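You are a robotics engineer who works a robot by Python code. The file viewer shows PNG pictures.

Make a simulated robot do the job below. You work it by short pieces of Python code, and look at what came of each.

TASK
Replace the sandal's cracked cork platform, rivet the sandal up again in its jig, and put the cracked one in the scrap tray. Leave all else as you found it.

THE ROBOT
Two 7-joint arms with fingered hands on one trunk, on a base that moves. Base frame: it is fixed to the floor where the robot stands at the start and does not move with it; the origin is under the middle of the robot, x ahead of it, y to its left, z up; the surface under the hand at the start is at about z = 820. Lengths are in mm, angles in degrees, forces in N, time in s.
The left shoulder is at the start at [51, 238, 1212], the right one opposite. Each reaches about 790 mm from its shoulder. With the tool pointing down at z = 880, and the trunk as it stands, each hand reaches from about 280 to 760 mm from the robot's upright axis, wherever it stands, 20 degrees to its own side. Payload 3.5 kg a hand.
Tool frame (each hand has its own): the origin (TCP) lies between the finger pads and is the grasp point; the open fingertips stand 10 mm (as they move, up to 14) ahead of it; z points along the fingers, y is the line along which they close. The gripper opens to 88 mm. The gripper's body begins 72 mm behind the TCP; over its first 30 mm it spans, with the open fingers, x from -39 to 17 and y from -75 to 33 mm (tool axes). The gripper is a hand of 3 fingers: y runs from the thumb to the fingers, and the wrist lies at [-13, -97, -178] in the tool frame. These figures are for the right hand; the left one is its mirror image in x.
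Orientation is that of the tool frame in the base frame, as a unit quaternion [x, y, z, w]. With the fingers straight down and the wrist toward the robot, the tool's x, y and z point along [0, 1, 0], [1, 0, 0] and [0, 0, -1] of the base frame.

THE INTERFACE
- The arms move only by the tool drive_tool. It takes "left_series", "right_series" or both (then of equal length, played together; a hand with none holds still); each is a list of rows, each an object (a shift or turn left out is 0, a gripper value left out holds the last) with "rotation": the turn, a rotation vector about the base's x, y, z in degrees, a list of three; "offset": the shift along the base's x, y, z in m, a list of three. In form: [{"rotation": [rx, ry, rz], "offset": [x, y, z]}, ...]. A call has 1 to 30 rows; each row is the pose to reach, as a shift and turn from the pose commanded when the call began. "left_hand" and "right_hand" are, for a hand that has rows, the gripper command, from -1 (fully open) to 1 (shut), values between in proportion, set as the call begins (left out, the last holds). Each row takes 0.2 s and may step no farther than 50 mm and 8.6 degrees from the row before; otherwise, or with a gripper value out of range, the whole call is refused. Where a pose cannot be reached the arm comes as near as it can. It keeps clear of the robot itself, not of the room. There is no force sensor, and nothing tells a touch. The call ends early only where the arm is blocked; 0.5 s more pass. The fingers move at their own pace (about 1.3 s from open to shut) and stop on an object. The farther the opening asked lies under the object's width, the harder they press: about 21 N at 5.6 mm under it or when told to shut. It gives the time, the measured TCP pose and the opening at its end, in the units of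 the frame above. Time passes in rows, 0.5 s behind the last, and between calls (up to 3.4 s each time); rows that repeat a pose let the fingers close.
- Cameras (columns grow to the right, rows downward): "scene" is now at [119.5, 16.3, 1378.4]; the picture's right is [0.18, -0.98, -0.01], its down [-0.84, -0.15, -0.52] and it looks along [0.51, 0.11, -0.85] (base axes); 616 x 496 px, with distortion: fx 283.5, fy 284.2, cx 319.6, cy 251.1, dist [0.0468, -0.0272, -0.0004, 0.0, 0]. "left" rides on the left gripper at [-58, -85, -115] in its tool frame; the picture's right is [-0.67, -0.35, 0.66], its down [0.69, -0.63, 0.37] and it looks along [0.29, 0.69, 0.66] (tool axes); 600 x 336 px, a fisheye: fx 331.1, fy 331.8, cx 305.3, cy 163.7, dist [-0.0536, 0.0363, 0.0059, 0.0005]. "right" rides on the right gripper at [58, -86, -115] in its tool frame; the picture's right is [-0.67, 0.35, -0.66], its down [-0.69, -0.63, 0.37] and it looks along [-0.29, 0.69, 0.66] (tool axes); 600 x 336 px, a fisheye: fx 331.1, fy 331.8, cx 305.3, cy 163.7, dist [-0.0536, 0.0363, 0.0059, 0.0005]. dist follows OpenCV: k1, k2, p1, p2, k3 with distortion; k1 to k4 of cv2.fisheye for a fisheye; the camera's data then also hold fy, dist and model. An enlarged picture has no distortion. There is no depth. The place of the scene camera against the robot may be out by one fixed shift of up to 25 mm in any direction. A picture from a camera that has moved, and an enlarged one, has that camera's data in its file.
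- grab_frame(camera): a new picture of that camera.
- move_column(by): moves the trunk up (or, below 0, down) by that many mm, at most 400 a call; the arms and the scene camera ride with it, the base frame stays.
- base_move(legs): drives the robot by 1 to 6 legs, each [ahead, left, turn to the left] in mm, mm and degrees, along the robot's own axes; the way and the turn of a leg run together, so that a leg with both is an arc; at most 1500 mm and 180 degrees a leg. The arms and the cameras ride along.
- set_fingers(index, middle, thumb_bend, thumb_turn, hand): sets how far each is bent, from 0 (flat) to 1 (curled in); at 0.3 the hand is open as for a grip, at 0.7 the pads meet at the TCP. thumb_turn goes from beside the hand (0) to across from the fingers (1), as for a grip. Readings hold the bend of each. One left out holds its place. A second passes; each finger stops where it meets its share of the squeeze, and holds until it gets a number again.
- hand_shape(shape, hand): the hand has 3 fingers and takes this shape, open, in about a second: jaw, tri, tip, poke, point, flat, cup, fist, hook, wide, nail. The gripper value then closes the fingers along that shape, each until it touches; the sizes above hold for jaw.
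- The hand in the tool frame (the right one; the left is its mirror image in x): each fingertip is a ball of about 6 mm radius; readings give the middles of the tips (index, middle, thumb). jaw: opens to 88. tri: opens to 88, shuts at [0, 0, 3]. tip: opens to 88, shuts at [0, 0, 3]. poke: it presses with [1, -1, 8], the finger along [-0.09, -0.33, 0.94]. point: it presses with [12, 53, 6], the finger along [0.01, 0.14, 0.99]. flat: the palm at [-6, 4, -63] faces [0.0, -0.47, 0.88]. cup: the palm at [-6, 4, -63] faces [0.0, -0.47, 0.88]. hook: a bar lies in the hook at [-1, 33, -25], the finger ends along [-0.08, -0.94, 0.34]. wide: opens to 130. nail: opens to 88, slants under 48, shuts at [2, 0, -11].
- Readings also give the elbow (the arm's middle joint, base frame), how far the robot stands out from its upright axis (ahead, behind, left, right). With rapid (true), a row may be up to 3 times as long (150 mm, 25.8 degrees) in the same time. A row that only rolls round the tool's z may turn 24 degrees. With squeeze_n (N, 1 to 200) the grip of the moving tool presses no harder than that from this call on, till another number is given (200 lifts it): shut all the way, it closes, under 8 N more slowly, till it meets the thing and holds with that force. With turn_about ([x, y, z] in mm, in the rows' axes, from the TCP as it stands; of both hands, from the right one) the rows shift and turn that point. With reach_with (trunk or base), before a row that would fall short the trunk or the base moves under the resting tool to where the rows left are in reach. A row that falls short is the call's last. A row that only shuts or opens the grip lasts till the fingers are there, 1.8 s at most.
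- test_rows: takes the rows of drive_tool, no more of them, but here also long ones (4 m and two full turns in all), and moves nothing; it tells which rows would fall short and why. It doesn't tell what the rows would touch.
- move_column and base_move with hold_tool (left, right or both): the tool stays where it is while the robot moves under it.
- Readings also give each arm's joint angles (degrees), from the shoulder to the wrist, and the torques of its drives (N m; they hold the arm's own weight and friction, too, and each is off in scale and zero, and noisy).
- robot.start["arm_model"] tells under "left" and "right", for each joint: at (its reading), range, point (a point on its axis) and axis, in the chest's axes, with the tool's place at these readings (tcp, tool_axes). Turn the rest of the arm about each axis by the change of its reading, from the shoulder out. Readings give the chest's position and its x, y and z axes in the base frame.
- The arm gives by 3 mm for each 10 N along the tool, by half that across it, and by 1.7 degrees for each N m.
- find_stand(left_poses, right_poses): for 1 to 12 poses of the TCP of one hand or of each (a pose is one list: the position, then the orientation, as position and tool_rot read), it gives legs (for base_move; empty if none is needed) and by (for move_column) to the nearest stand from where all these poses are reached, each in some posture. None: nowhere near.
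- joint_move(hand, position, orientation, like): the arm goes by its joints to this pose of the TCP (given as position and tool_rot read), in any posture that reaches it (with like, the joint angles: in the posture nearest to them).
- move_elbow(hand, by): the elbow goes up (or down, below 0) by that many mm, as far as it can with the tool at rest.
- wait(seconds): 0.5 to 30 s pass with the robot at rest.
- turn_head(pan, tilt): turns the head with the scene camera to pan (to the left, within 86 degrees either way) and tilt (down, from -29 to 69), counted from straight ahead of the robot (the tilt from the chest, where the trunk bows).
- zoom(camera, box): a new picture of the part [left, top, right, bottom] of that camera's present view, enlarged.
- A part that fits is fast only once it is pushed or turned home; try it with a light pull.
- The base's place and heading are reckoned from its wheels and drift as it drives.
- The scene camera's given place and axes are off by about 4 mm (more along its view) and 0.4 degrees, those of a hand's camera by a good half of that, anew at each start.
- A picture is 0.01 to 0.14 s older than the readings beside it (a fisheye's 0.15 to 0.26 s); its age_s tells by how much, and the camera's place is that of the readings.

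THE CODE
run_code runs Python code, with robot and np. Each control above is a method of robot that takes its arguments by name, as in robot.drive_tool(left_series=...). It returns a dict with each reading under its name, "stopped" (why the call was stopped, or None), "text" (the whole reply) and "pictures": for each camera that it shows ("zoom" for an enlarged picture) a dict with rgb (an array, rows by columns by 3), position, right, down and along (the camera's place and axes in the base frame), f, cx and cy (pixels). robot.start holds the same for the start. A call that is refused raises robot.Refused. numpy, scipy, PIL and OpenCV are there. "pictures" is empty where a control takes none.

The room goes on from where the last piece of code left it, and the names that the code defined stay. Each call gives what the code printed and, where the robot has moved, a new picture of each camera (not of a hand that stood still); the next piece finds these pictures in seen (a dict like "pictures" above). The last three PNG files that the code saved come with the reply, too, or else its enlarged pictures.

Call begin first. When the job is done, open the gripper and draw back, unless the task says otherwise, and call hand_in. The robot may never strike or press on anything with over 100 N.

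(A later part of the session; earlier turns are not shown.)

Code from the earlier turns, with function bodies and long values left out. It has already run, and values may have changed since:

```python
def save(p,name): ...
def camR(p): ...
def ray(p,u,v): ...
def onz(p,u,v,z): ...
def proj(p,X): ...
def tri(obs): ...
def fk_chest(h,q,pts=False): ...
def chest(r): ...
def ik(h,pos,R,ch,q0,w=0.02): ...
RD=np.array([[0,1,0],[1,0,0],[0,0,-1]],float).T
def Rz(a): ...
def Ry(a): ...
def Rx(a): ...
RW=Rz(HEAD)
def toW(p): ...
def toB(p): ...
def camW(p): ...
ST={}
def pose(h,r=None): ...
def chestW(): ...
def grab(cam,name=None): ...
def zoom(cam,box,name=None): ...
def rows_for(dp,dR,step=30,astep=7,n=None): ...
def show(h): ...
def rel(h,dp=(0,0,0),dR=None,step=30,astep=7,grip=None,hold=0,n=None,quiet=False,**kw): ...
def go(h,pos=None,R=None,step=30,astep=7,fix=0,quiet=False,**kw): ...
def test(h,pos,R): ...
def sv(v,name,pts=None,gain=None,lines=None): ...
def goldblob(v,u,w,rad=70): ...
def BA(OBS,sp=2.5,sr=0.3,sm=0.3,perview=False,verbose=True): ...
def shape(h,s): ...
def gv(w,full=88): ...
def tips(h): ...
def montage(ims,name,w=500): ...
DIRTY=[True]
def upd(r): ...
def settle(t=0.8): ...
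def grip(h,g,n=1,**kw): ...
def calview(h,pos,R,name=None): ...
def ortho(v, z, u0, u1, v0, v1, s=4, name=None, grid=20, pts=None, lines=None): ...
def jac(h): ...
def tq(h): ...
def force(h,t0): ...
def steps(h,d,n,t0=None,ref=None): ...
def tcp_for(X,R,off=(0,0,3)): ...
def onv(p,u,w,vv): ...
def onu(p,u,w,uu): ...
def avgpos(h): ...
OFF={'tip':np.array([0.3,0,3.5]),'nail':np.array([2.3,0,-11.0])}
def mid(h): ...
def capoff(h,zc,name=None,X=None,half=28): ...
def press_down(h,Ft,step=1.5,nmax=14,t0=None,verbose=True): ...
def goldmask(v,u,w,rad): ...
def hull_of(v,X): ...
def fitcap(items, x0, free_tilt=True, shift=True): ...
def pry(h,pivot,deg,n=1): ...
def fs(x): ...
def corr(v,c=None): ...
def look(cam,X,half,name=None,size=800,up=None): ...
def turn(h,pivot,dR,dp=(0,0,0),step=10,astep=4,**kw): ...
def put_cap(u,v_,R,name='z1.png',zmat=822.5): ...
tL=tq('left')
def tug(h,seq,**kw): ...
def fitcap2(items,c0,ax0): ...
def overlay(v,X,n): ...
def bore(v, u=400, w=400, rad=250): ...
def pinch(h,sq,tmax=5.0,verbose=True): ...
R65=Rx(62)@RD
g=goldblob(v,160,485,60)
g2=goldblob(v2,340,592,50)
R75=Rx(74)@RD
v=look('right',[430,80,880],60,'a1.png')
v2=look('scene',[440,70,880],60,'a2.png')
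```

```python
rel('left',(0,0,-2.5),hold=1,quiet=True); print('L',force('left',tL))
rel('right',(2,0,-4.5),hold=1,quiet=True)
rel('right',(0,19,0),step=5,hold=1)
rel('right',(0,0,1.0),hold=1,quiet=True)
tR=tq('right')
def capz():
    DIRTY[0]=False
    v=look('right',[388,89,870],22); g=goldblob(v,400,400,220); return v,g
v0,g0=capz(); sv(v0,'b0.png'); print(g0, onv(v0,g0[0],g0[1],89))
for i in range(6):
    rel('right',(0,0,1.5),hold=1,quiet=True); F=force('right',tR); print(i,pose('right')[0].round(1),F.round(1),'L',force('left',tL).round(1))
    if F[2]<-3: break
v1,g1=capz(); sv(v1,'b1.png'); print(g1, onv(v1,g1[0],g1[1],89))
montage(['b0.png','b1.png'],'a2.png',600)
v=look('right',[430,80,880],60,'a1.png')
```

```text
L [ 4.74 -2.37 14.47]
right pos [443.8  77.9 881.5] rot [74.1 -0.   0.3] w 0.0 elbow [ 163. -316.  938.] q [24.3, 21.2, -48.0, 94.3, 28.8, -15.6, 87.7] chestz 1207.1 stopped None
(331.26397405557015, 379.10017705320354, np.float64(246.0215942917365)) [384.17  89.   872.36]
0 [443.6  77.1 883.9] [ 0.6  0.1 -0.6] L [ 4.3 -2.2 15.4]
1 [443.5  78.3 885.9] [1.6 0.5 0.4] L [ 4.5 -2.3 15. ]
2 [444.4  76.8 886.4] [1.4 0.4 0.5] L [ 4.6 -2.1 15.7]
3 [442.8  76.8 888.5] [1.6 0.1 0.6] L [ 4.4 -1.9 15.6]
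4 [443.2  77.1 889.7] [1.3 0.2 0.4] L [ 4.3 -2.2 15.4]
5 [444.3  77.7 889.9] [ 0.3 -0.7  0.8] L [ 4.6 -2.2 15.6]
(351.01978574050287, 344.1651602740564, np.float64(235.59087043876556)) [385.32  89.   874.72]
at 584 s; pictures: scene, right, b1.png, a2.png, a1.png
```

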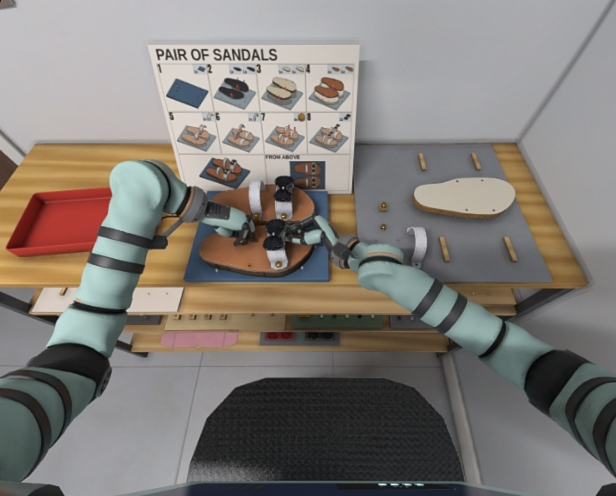

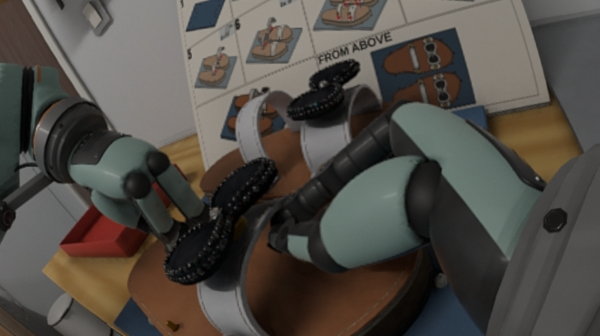

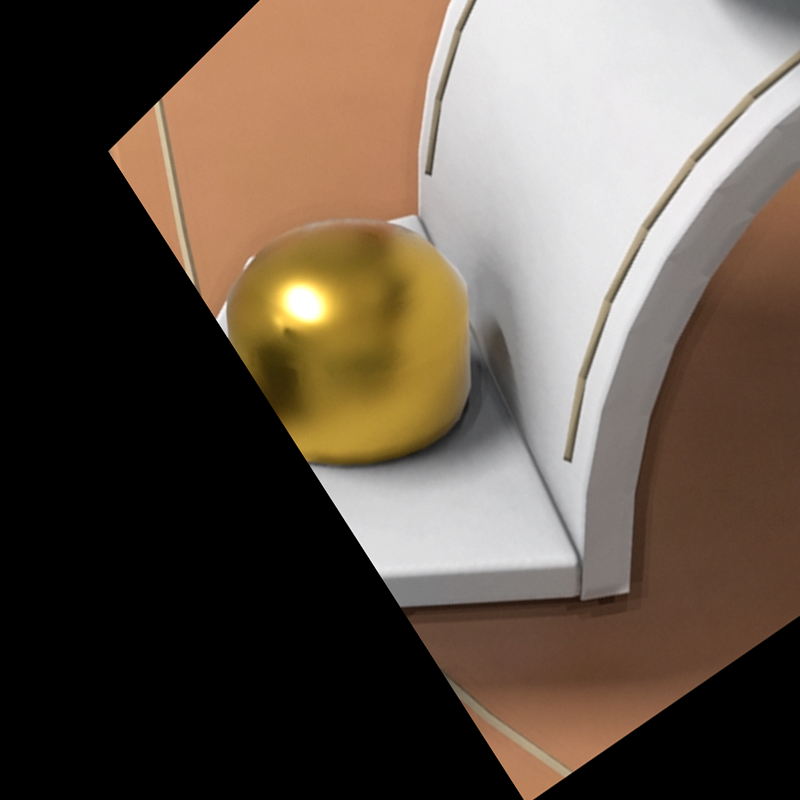

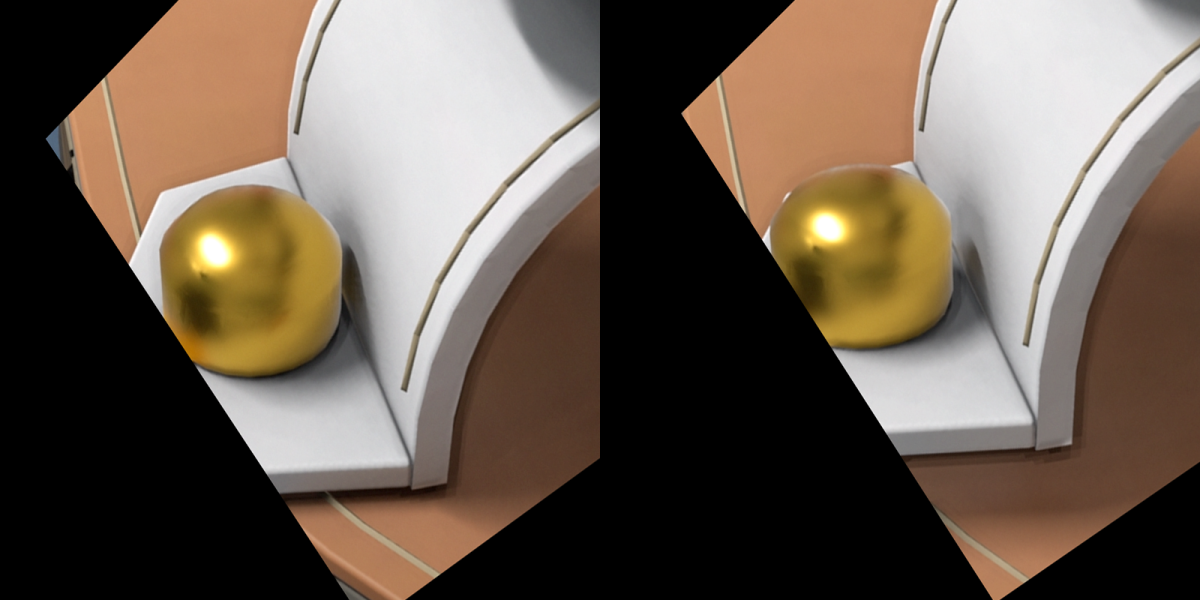

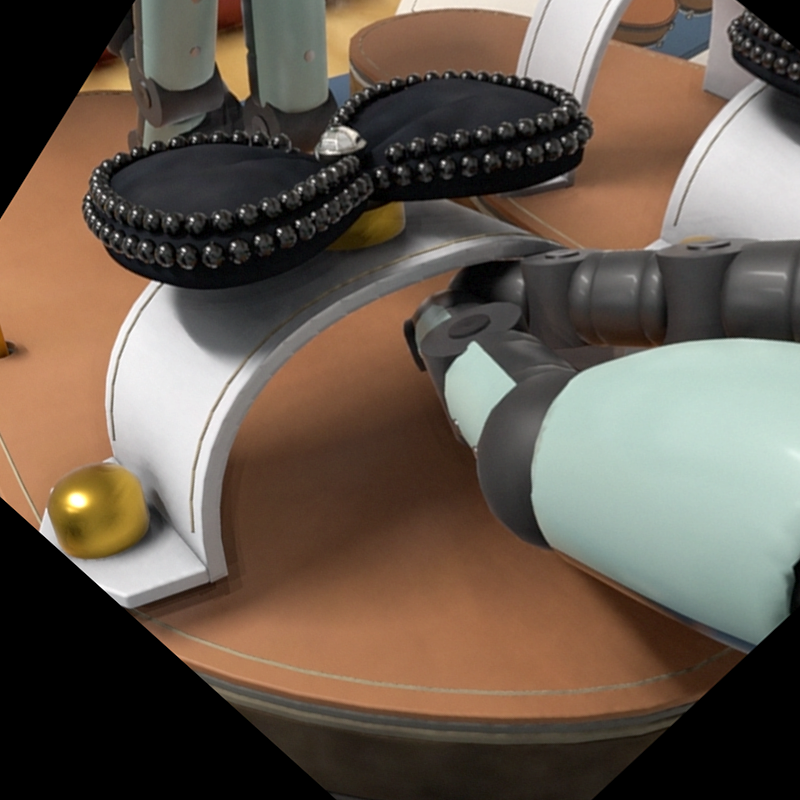

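```python
v2=look('scene',[400,87,875],45,'a2.png')
rel('right',(0,0,-9),step=1.5,hold=1,quiet=True)
v1,g1=capz(); sv(v1,'b1.png'); print(g1, onv(v1,g1[0],g1[1],89))
v3=look('scene',[400,87,875],45,'a3.png')
montage(['a2.png','a3.png'],'a2.png',700)
montage(['b0.png','b1.png'],'a1.png',600)
```

```text
(342.03773633459423, 394.20140872512576, np.float64(240.25866190396903)) [384.78  89.   871.06]
at 586 s; pictures: scene, right, a3.png, a2.png, a1.png
```

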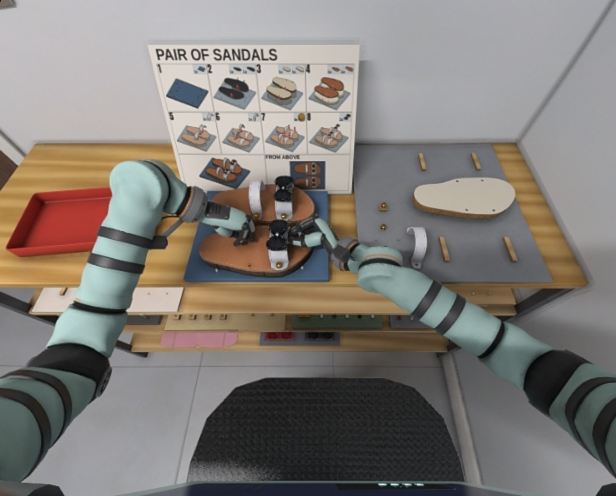

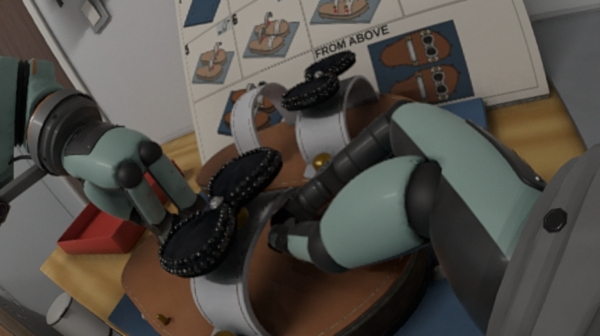

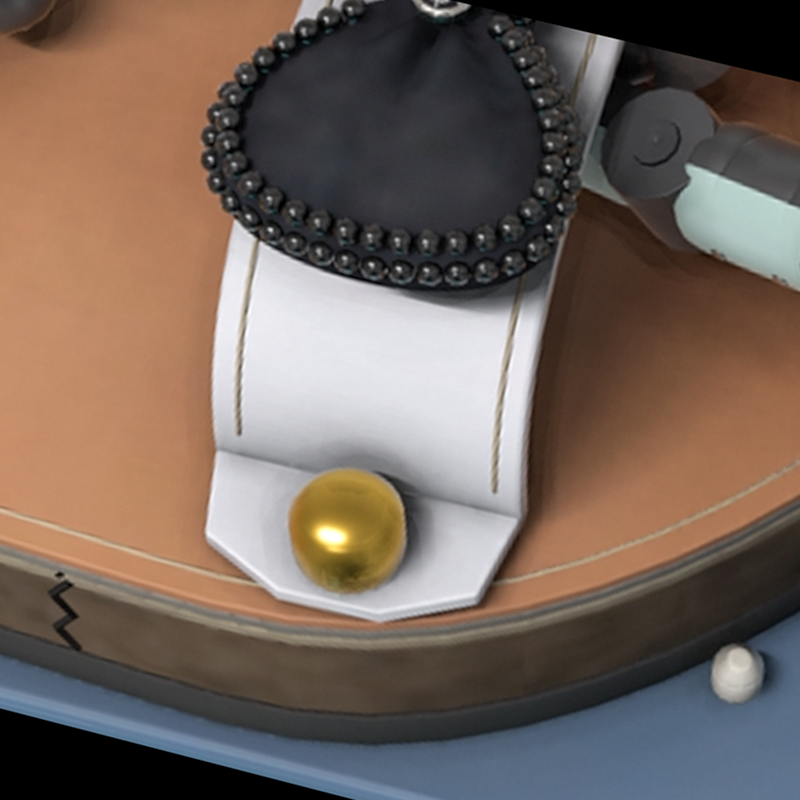

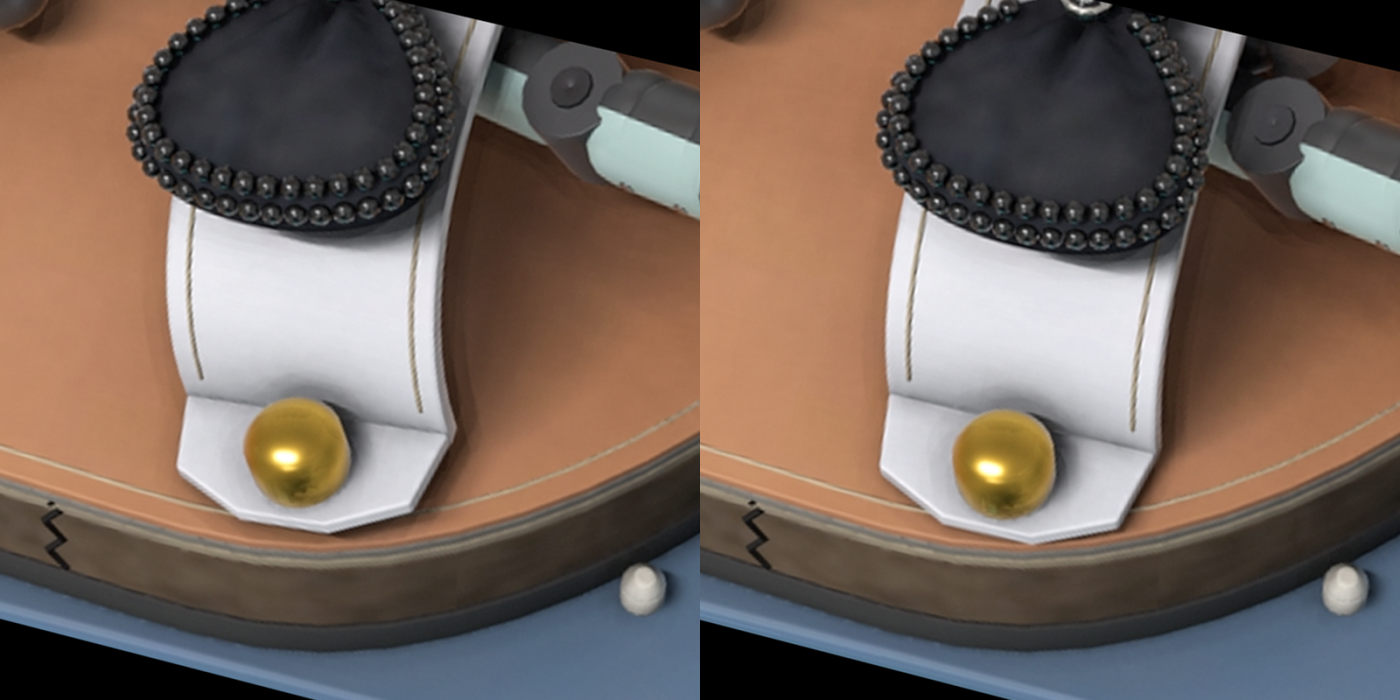

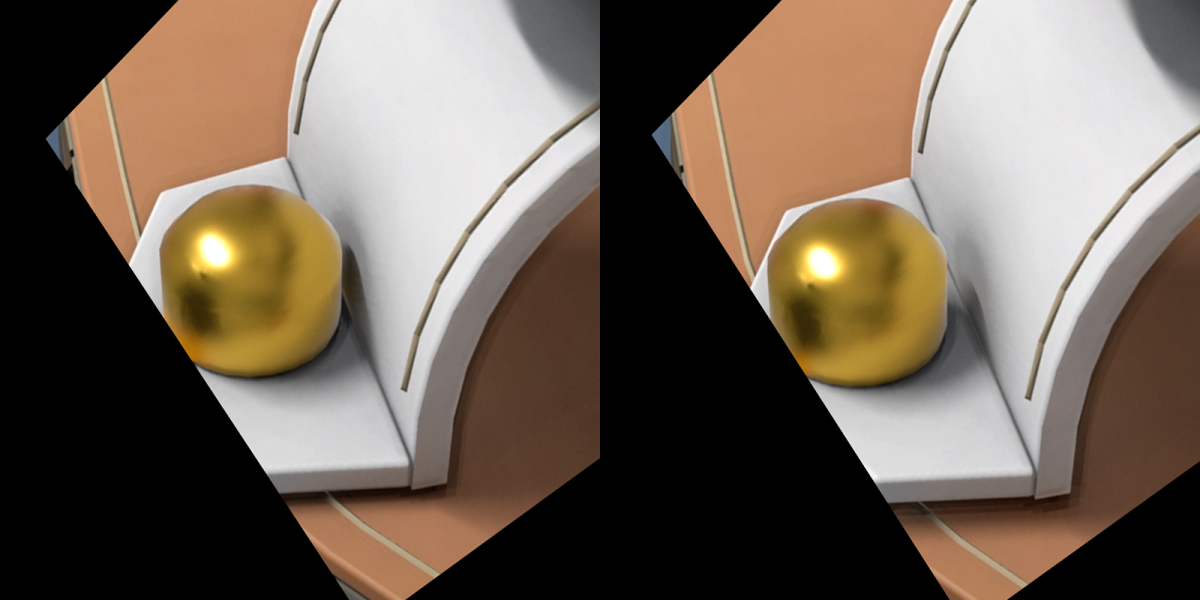

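```python
rel('right',(0,-30,2),step=8,quiet=True)
go('right',(430,20,925),Rx(55)@RD,step=20,astep=7,quiet=True)
go('right',(400,30,950),RD,step=20,astep=7.5)
for a in (-25,-35,-45):
    for yaw in (90,75):
        R=Ry(a)@Rz(yaw)@RD
        print(a,yaw); test('right',tcp_for([384.5,88,874],R,OFF['tip']),R)
```

```text
right pos [399.7  32.3 949.4] rot [-0.   0.2  0. ] w 0.0 elbow [ 280. -243. 1012.] q [51.6, 12.9, -54.8, 113.9, 70.9, -145.1, 130.5] chestz 1207.6 stopped None
-25 90
every row is in reach
right fingertips at the last pose, as now bent (base frame): [[405.0, -14.0, 875.0], [397.0, -11.0, 918.0], [411.0, -17.0, 878.0]]
-25 75
every row is in reach
right fingertips at the last pose, as now bent (base frame): [[405.0, -13.0, 875.0], [395.0, -13.0, 917.0], [410.0, -18.0, 878.0]]
-35 90
every row is in reach
right fingertips at the last pose, as now bent (base frame): [[406.0, -13.0, 875.0], [390.0, -9.0, 915.0], [410.0, -17.0, 879.0]]
-35 75
every row is in reach
right fingertips at the last pose, as now bent (base frame): [[406.0, -12.0, 875.0], [389.0, -10.0, 914.0], [409.0, -17.0, 878.0]]
-45 90
every row is in reach
right fingertips at the last pose, as now bent (base frame): [[406.0, -13.0, 875.0], [384.0, -6.0, 911.0], [410.0, -16.0, 880.0]]
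-45 75
every row is in reach
right fingertips at the last pose, as now bent (base frame): [[406.0, -12.0, 874.0], [382.0, -8.0, 911.0], [409.0, -17.0, 879.0]]
at 593 s; pictures: scene, right
```

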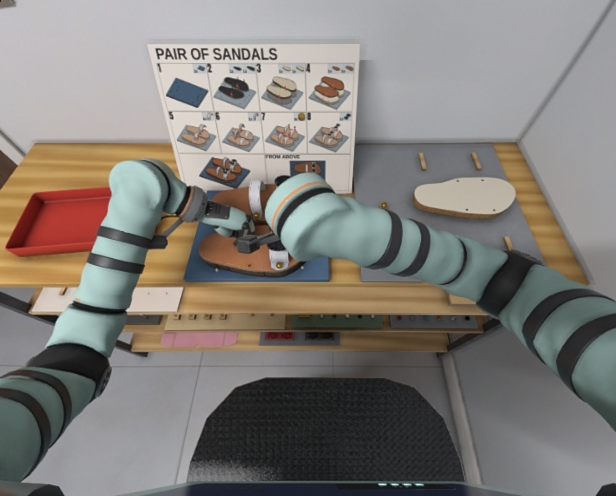

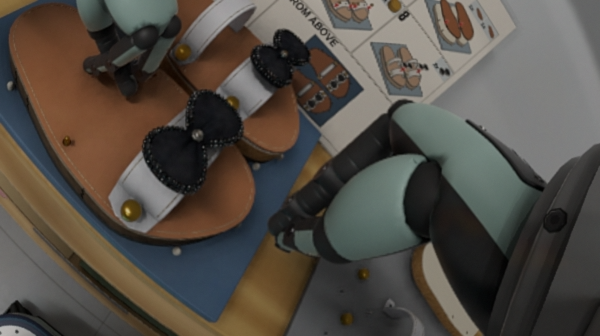

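```python
RN40=Ry(-40)@Rz(90)@RD
rel('right',(0,0,0),grip=gv(21),squeeze_n=4,quiet=True)
go('right',(370,60,935),RN40,step=20,astep=7.5,quiet=True)
go('right',tcp_for([380,88,892],RN40,OFF['tip']),RN40,step=12,fix=1)
v=look('right',[384.5,88,872],30,'a1.png'); m=mid('right')
g=goldblob(v,400,400,200); X=onz(v,g[0],g[1],870.5); print(X,X-m)
sv(v,'a1.png',pts=np.r_[[X,m],tips('right')[[0,2]]])
v2=look('scene',[385,88,875],45,'a2.png')
v3=look('left',[385,88,875],45,'a3.png')
```

```text
right pos [377.8  88.6 895.4] rot [-30.9 -31.2  86.3] w 18.3 elbow [ 333. -282. 1111.] q [72.6, 26.4, -91.7, 116.2, 29.5, -68.1, 43.8] chestz 1206.1 stopped None
[384.67  87.12 870.5 ] [  4.53  -1.54 -22.12]
at 602 s; pictures: scene, right, a1.png, a2.png, a3.png
```

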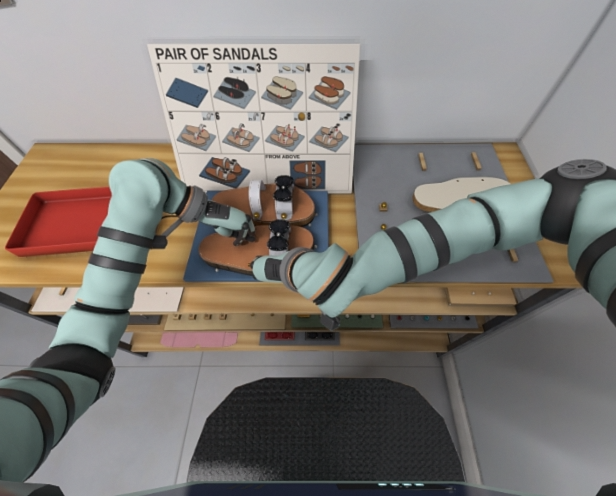

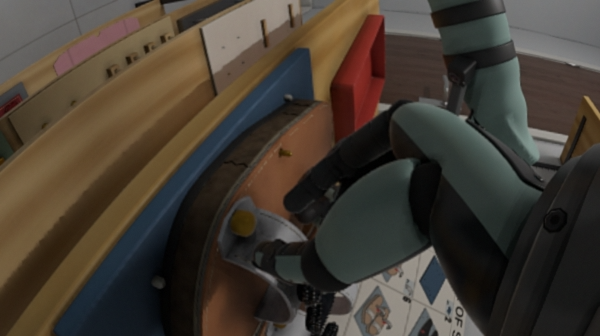

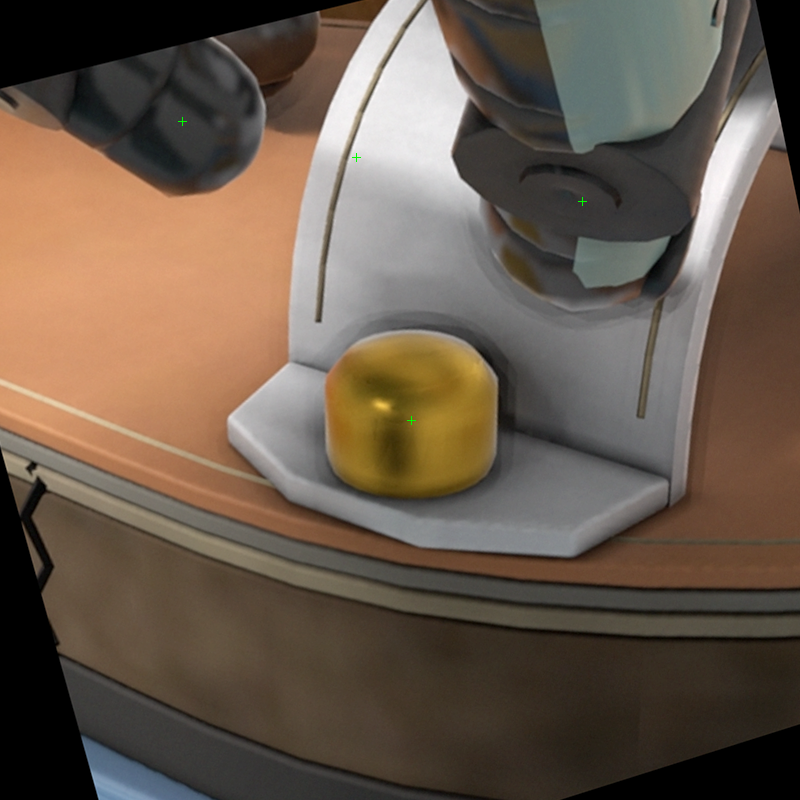

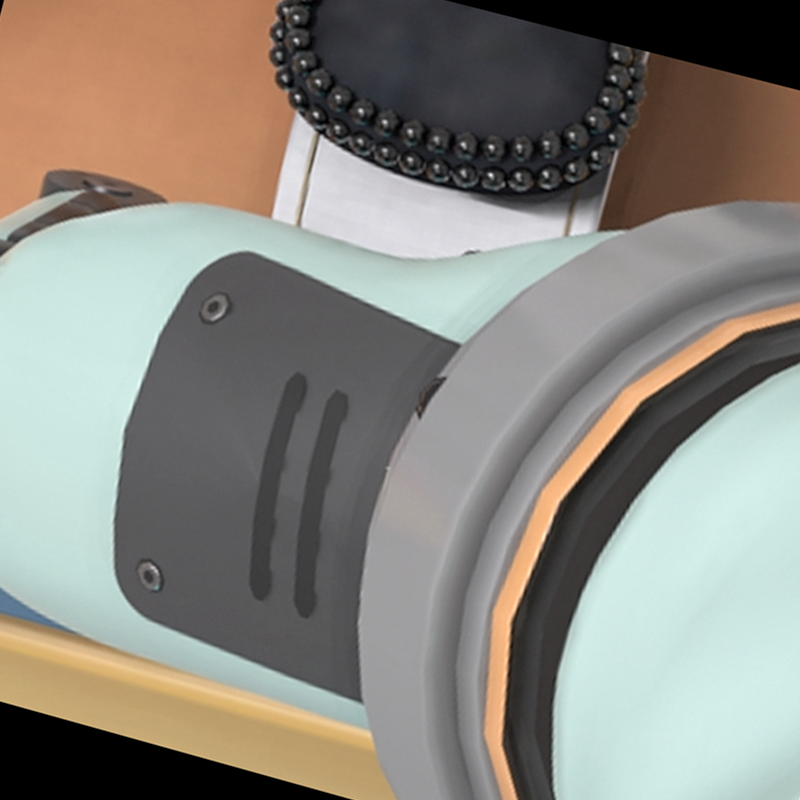

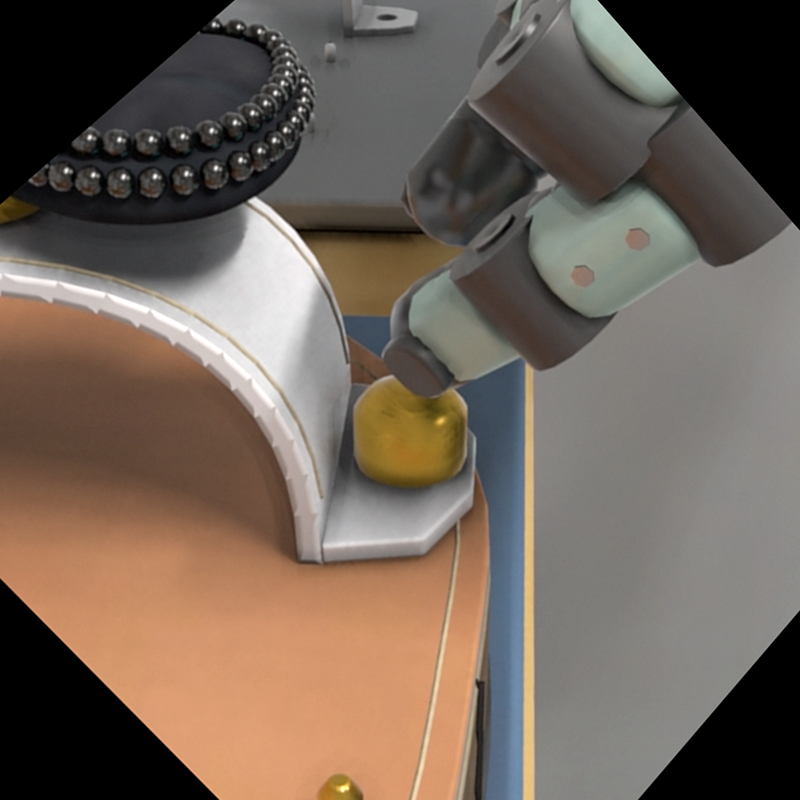

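```python
g3=goldblob(v3,410,432,75); print(tri([(v,g[0],g[1]),(v3,g3[0],g3[1])]))
rel('right',(3.5,-1.3,-14.5),step=5,hold=1,quiet=True)
tR=tq('right')
def two(X0=(384.5,88,872),zc=870.5,n='a1.png',half=25):
    v=look('right',X0,half); m=mid('right')
    v3=look('left',X0,half)
    try:
        g=goldblob(v,400,400,220); g3=goldblob(v3,400,400,220)
        X,e=tri([(v,g[0],g[1]),(v3,g3[0],g3[1])]); print('tri',X,e,'cap-mid',X-m)
    except Exception as ex: X=m; print(ex)
    sv(v,'b0.png',pts=np.r_[[X,m],tips('right')[[0,2]]]); sv(v3,'b1.png',pts=np.r_[[X,m],tips('right')[[0,2]]])
    montage(['b0.png','b1.png'],n,700); return X-m,v,v3
d,v,v3=two()
```

```text
(array([384.22,  87.17, 870.3 ]), array([0.45, 0.45]))
tri [386.22  86.96 871.66] [1.21 1.21] cap-mid [ 4.57 -0.02 -6.55]
at 604 s; pictures: scene, right, b0.png, b1.png, a1.png
```

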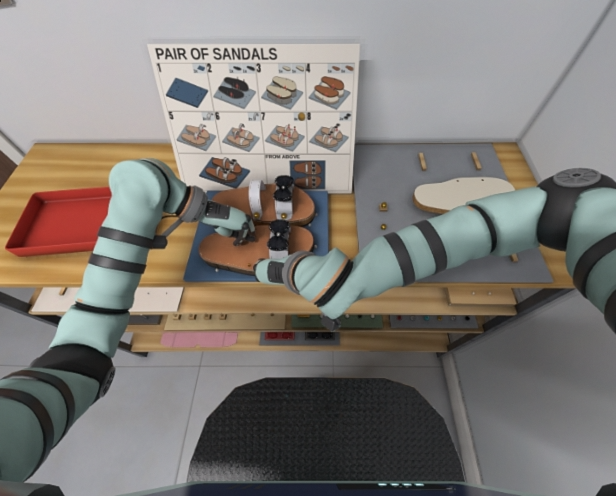

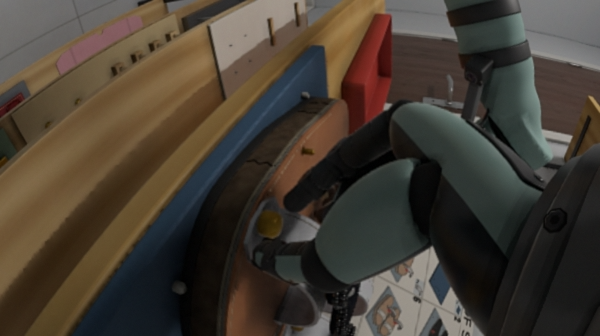

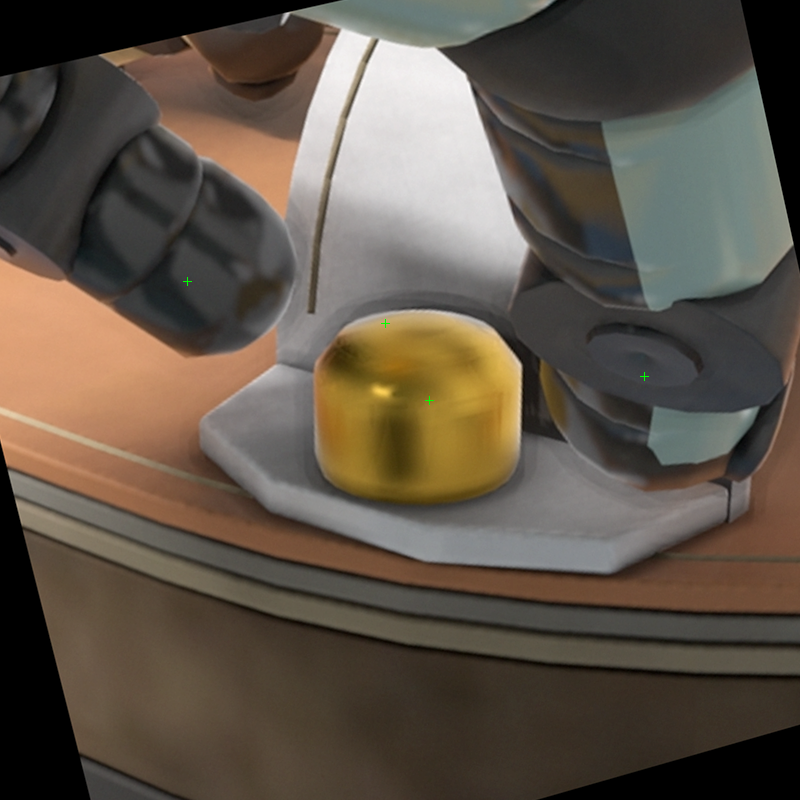

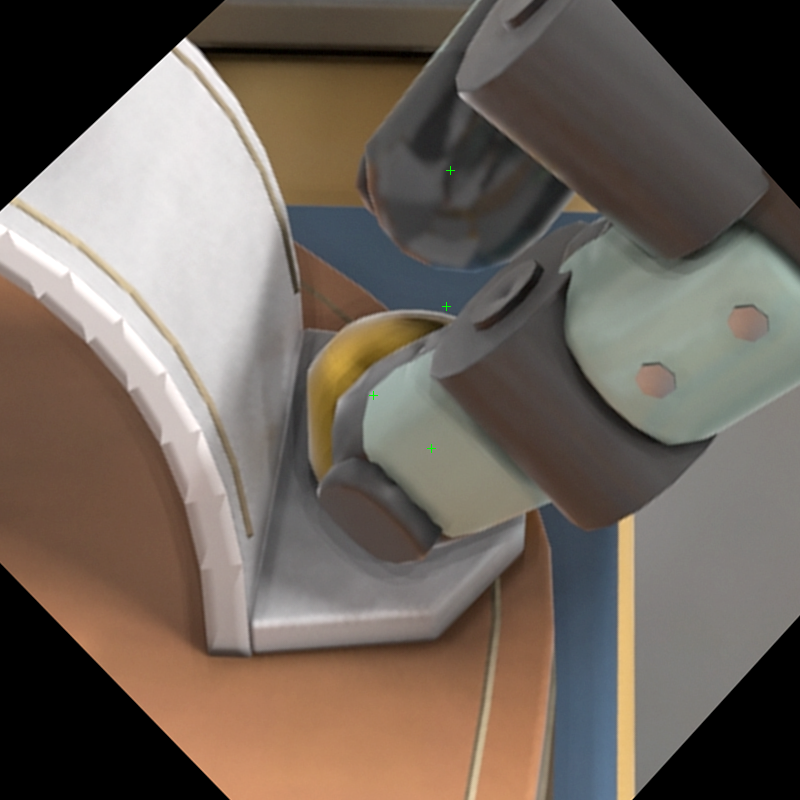

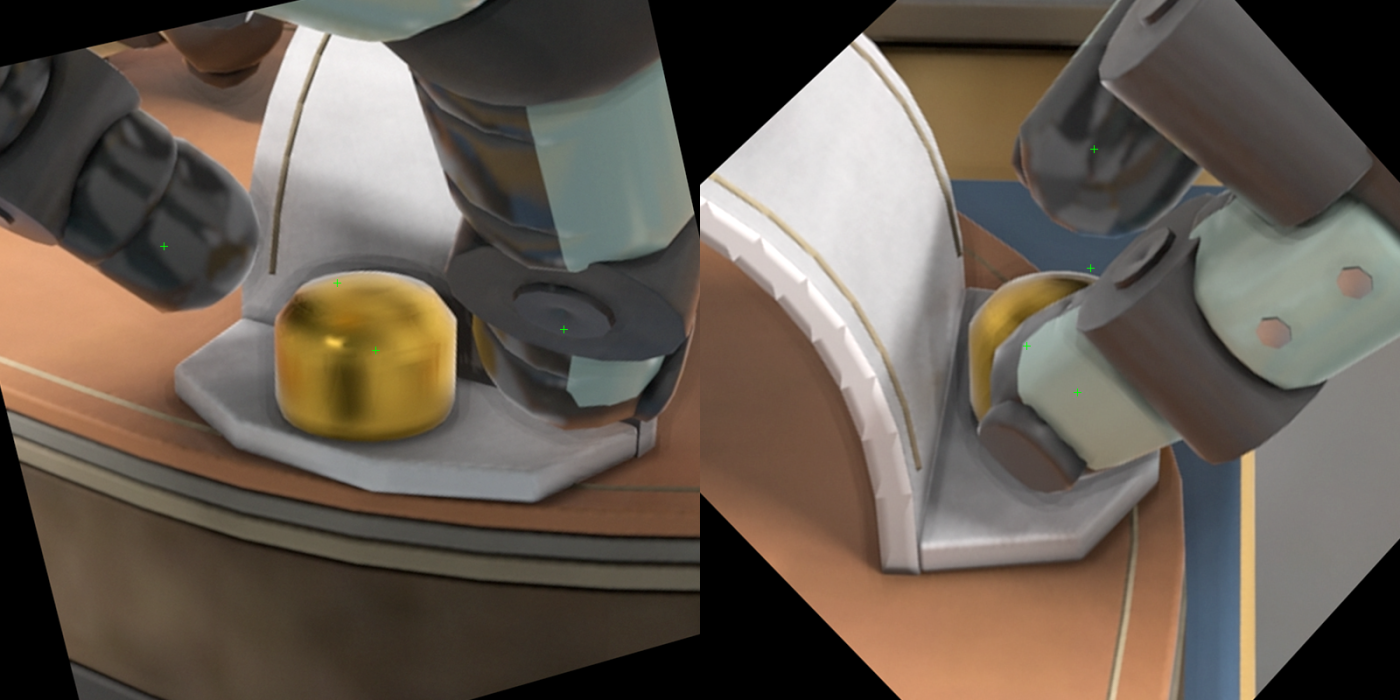

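```python
rel('right',(2.0,0.0,-2.0),hold=1,quiet=True)
tR=tq('right')
press_down('right',1.4,step=1.0,nmax=6,t0=tR)
d,v,v3=two()
```

```text
right 0 [384.4  87.5 879. ] [ 0.6  0.7 -0.9]
  right 1 [383.5  86.2 877.8] [ 0.6  0.7 -0.8]
  right 2 [383.9  87.7 875.6] [0.4 0.7 1.8]
tri [385.45  86.32 871.92] [1.84 1.84] cap-mid [-0.98 -0.49 -1.1 ]
at 607 s; pictures: scene, right, b0.png, b1.png, a1.png
```

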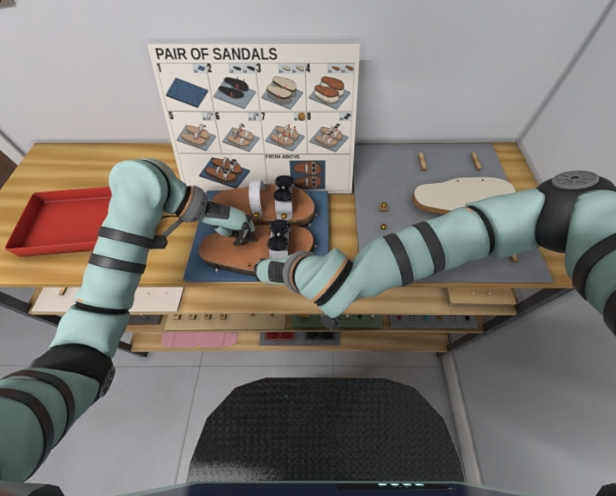

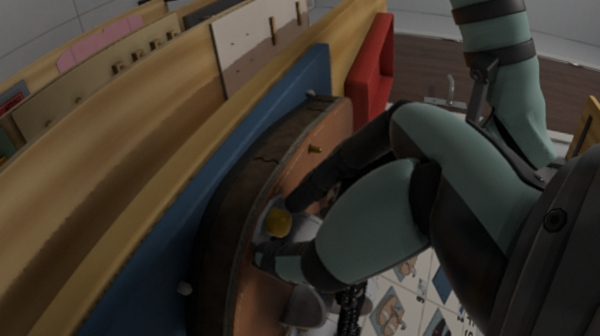

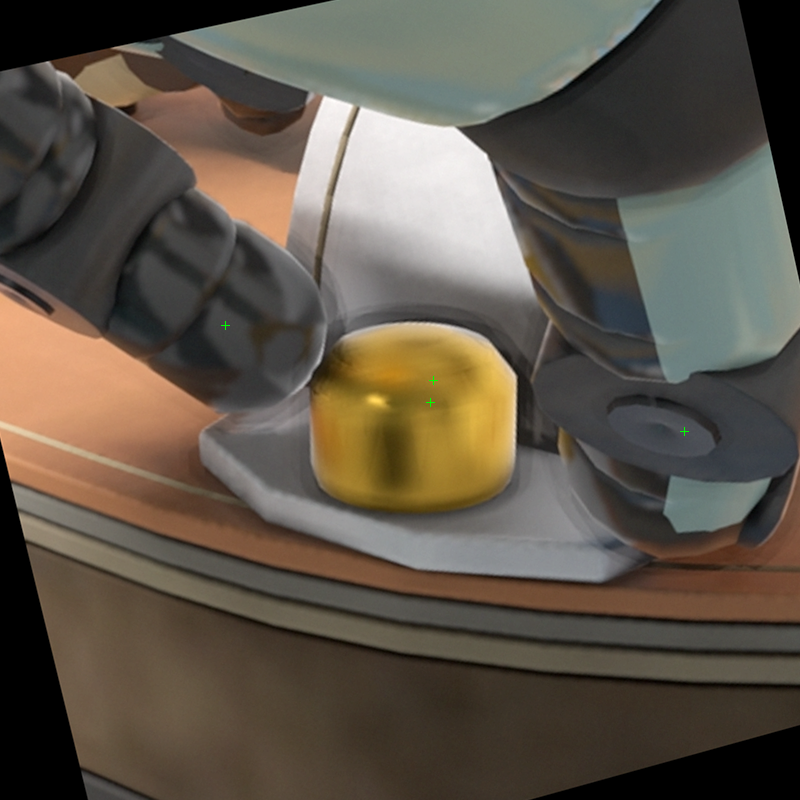

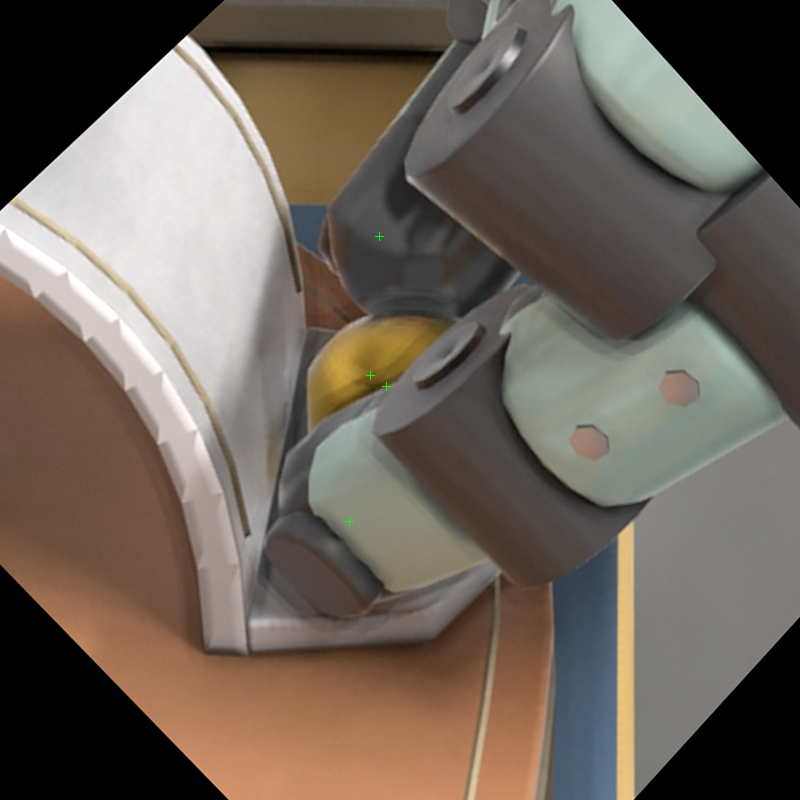

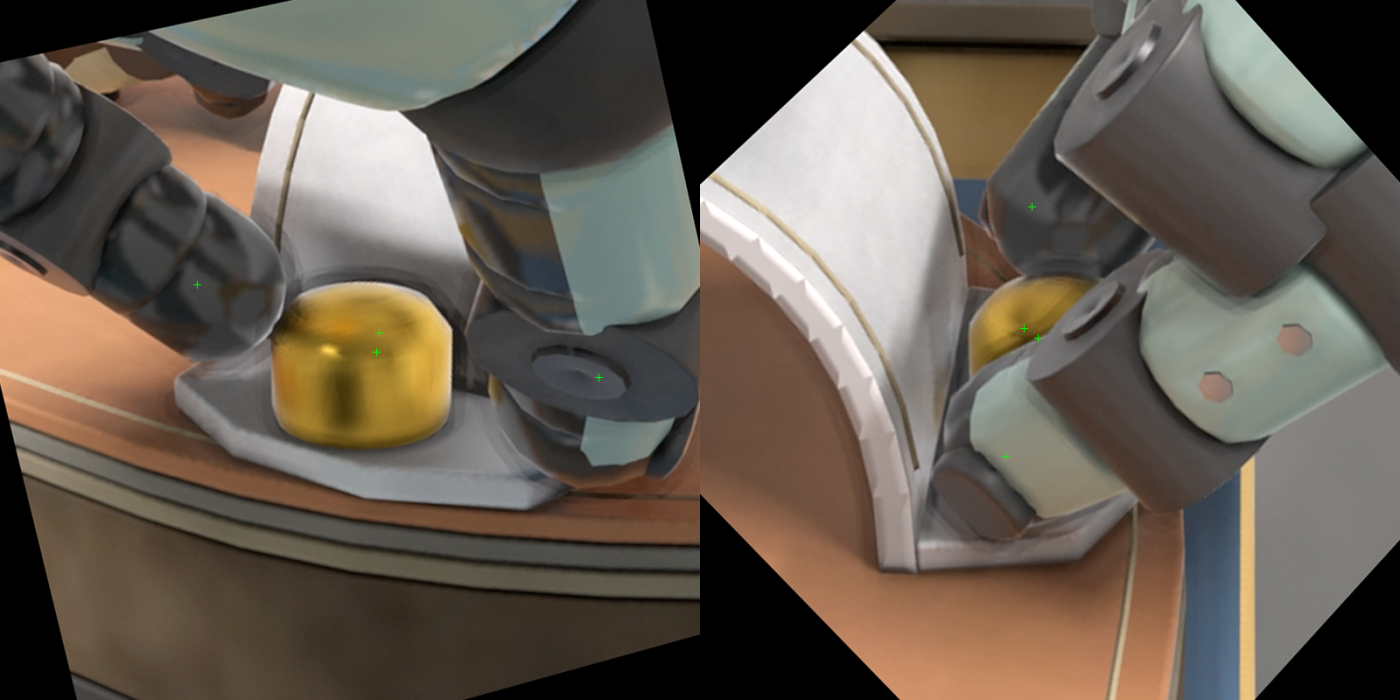

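```python
test('right',tcp_for([500,-98,836],RN40,OFF['tip']),RN40)
rel('right',(-0.8,0.0,0.7),hold=1,quiet=True)
w=pinch('right',2.5,tmax=4)
m=mid('right'); va=look('right',m-[0,0,3],25,'b0.png')
def held(h='right',name=None,half=20):
    DIRTY[0]=False; m=mid(h); v=look(h,m-[0,0,2],half,name)
    try: g=goldblob(v,400,400,260)
    except Exception: return False,None,v
    sc=np.linalg.norm(m-v['position'])/v['f']
    t=np.array(ST[h+'_fingertips']); gap=np.linalg.norm(t[0]-t[2])
    print('held? gap',round(gap,1),'w',ST[h+'_gripper_width'],'blob',np.round(g),'dia',round(g[2]*sc,1))
    return (gap>17 and g[2]*sc>5),g,v
rel('right',(0,0,12),step=4,quiet=True,squeeze_n=1.5); print(force('right',tR))
ok,g,vb=held(name='b1.png')
montage(['b0.png','b1.png'],'a1.png',700)
if ok:
    go('right',(415,40,915),RN40,step=30,quiet=True) if False else None
    p=pose('right')[0]
    rows=[dict(offset=[float(x) for x in RW@(np.array(P)-p)/1000]) for P in [(384,70,900),(390,45,900),(405,15,895),(425,-15,885),(450,-45,872),(475,-75,858),(495,-95,848),(497.7,-98,842),(497.7,-98,842)]]
    upd(robot.drive_tool(right_series=rows)); show('right')
    ok,g,vb=held(name='a2.png')
    if ok:
        t=press_down('right',1.4,step=1.3,nmax=6)
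        rel('right',(0,0,0.8),hold=0,quiet=True)
        grip('right',gv(20),squeeze_n=4)
        m=mid('right'); v=look('right',m-[0,0,3],25,'a3.png')
```

```text
every row is in reach
right fingertips at the last pose, as now bent (base frame): [[454.0, -209.0, 837.0], [427.0, -220.0, 875.0], [442.0, -241.0, 837.0]]
pinch [13.3, 10.1, 9.9] [[1.1, 8.4, 2.2], [-7.6, -3.2, -43.8], [-0.6, -10.3, 1.8]]
[-0.12 -0.13 -0.  ]
held? gap 16.6 w 1.3 blob [412. 585. 197.] dia 9.8
at 611 s; pictures: scene, right, b0.png, b1.png, a1.png
```

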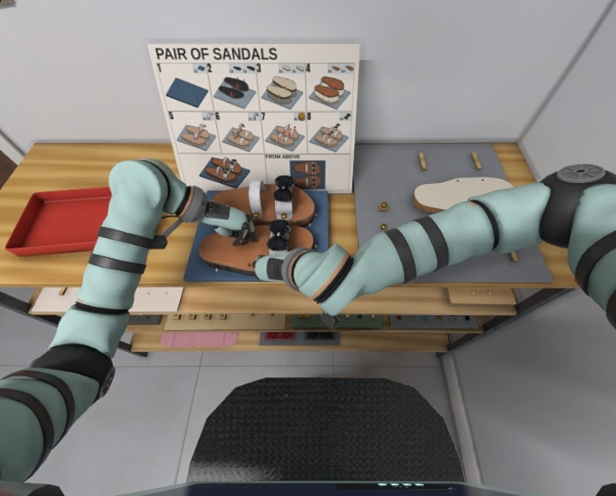

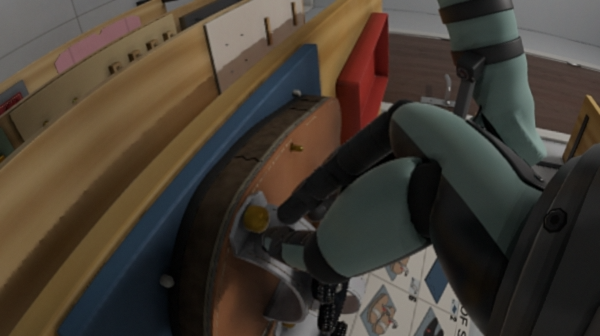

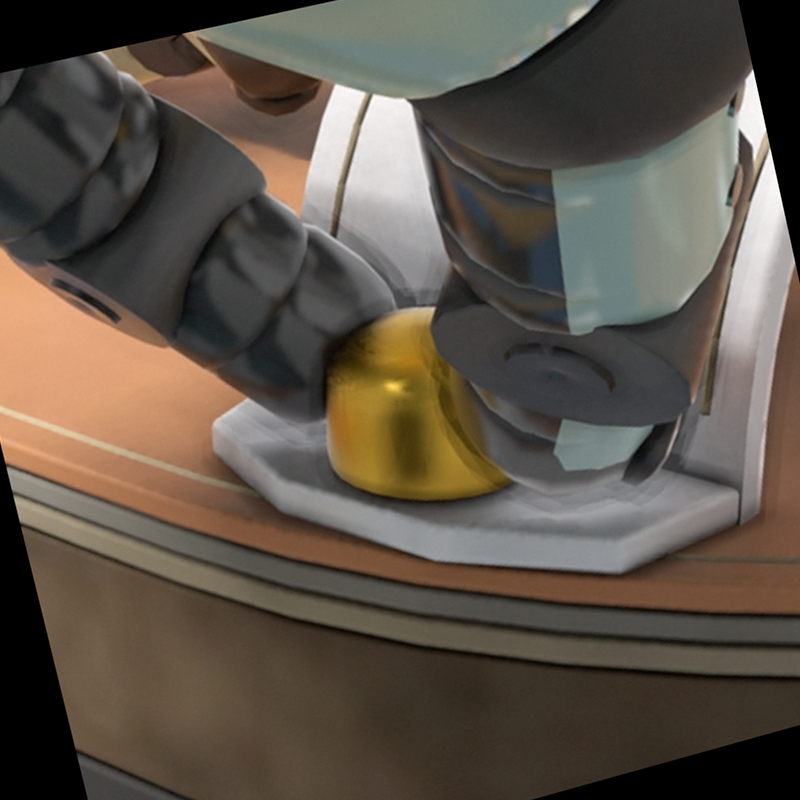

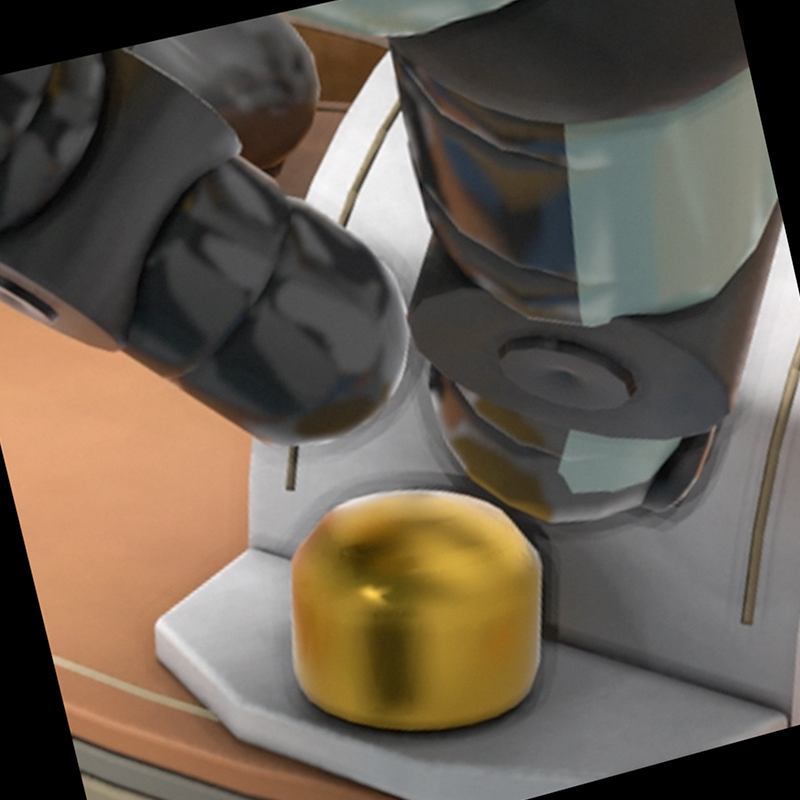

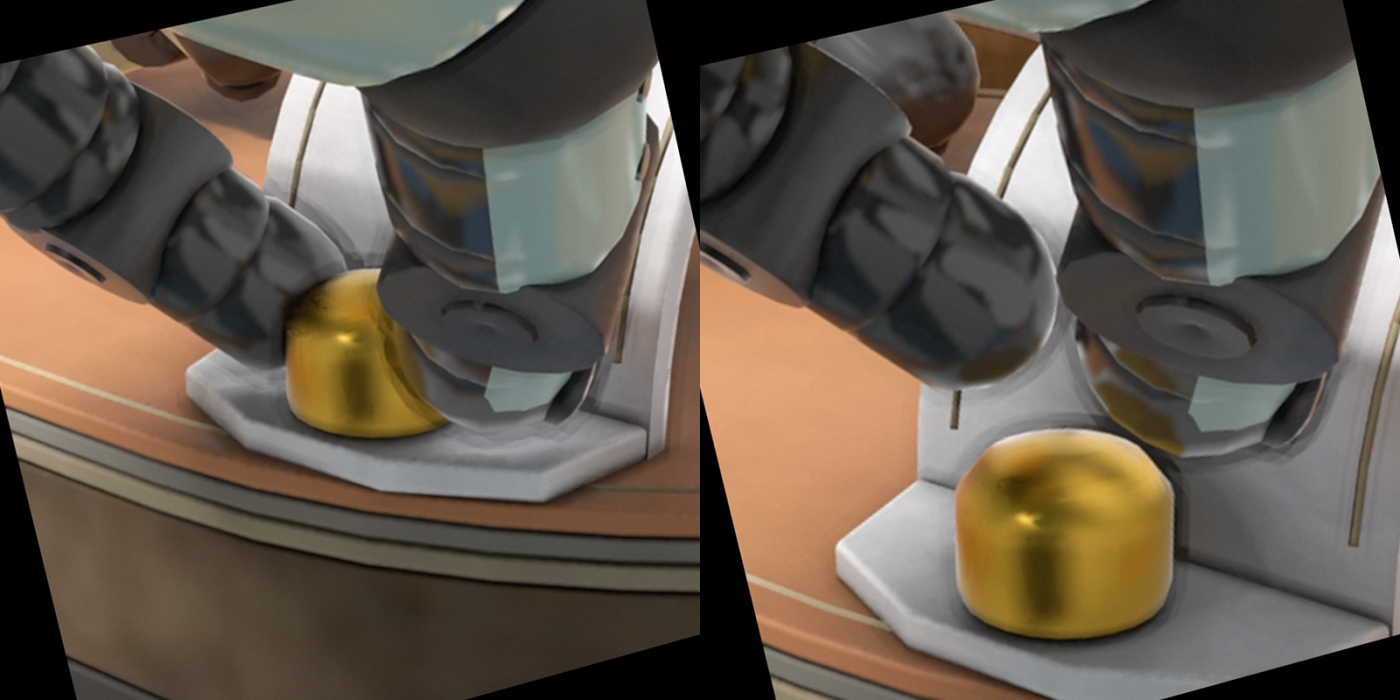

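```python
grip('right',gv(21),squeeze_n=4)
rel('right',(-0.3,0.0,-9),step=4,hold=1,quiet=True)
tR=tq('right')
press_down('right',2.0,step=1.0,nmax=7,t0=tR)
d,v,v3=two()
print(ST['right_fingertips'])
```

```text
grip 0.523 w 19.8 [0.6, 0.93, 0.61, 1.0] [[0.6, 16.3, 2.8], [-7.2, -3.3, -39.2], [-0.2, -16.8, 2.1]] [381.2  87.5 888.7]
  right 0 [380.5  86.7 878.9] [ 0.8  1.1 -1.2]
  right 1 [381.5  86.7 877.2] [-0.5 -0.7  0.5]
  right 2 [381.2  86.2 877.1] [ 0.4  0.5 -0.3]
  right 3 [380.6  87.  875.9] [ 0.  -0.2  1.9]
  right 4 [381.6  86.9 876.7] [0.3 0.2 3.6]
tri [384.72  87.15 871.98] [1.67 1.67] cap-mid [ 1.29  0.32 -2.04]
[[0.6, 16.3, 2.8], [-7.2, -3.3, -39.2], [-0.2, -16.8, 2.1]]
at 618 s; pictures: scene, right, b0.png, b1.png, a1.png
```

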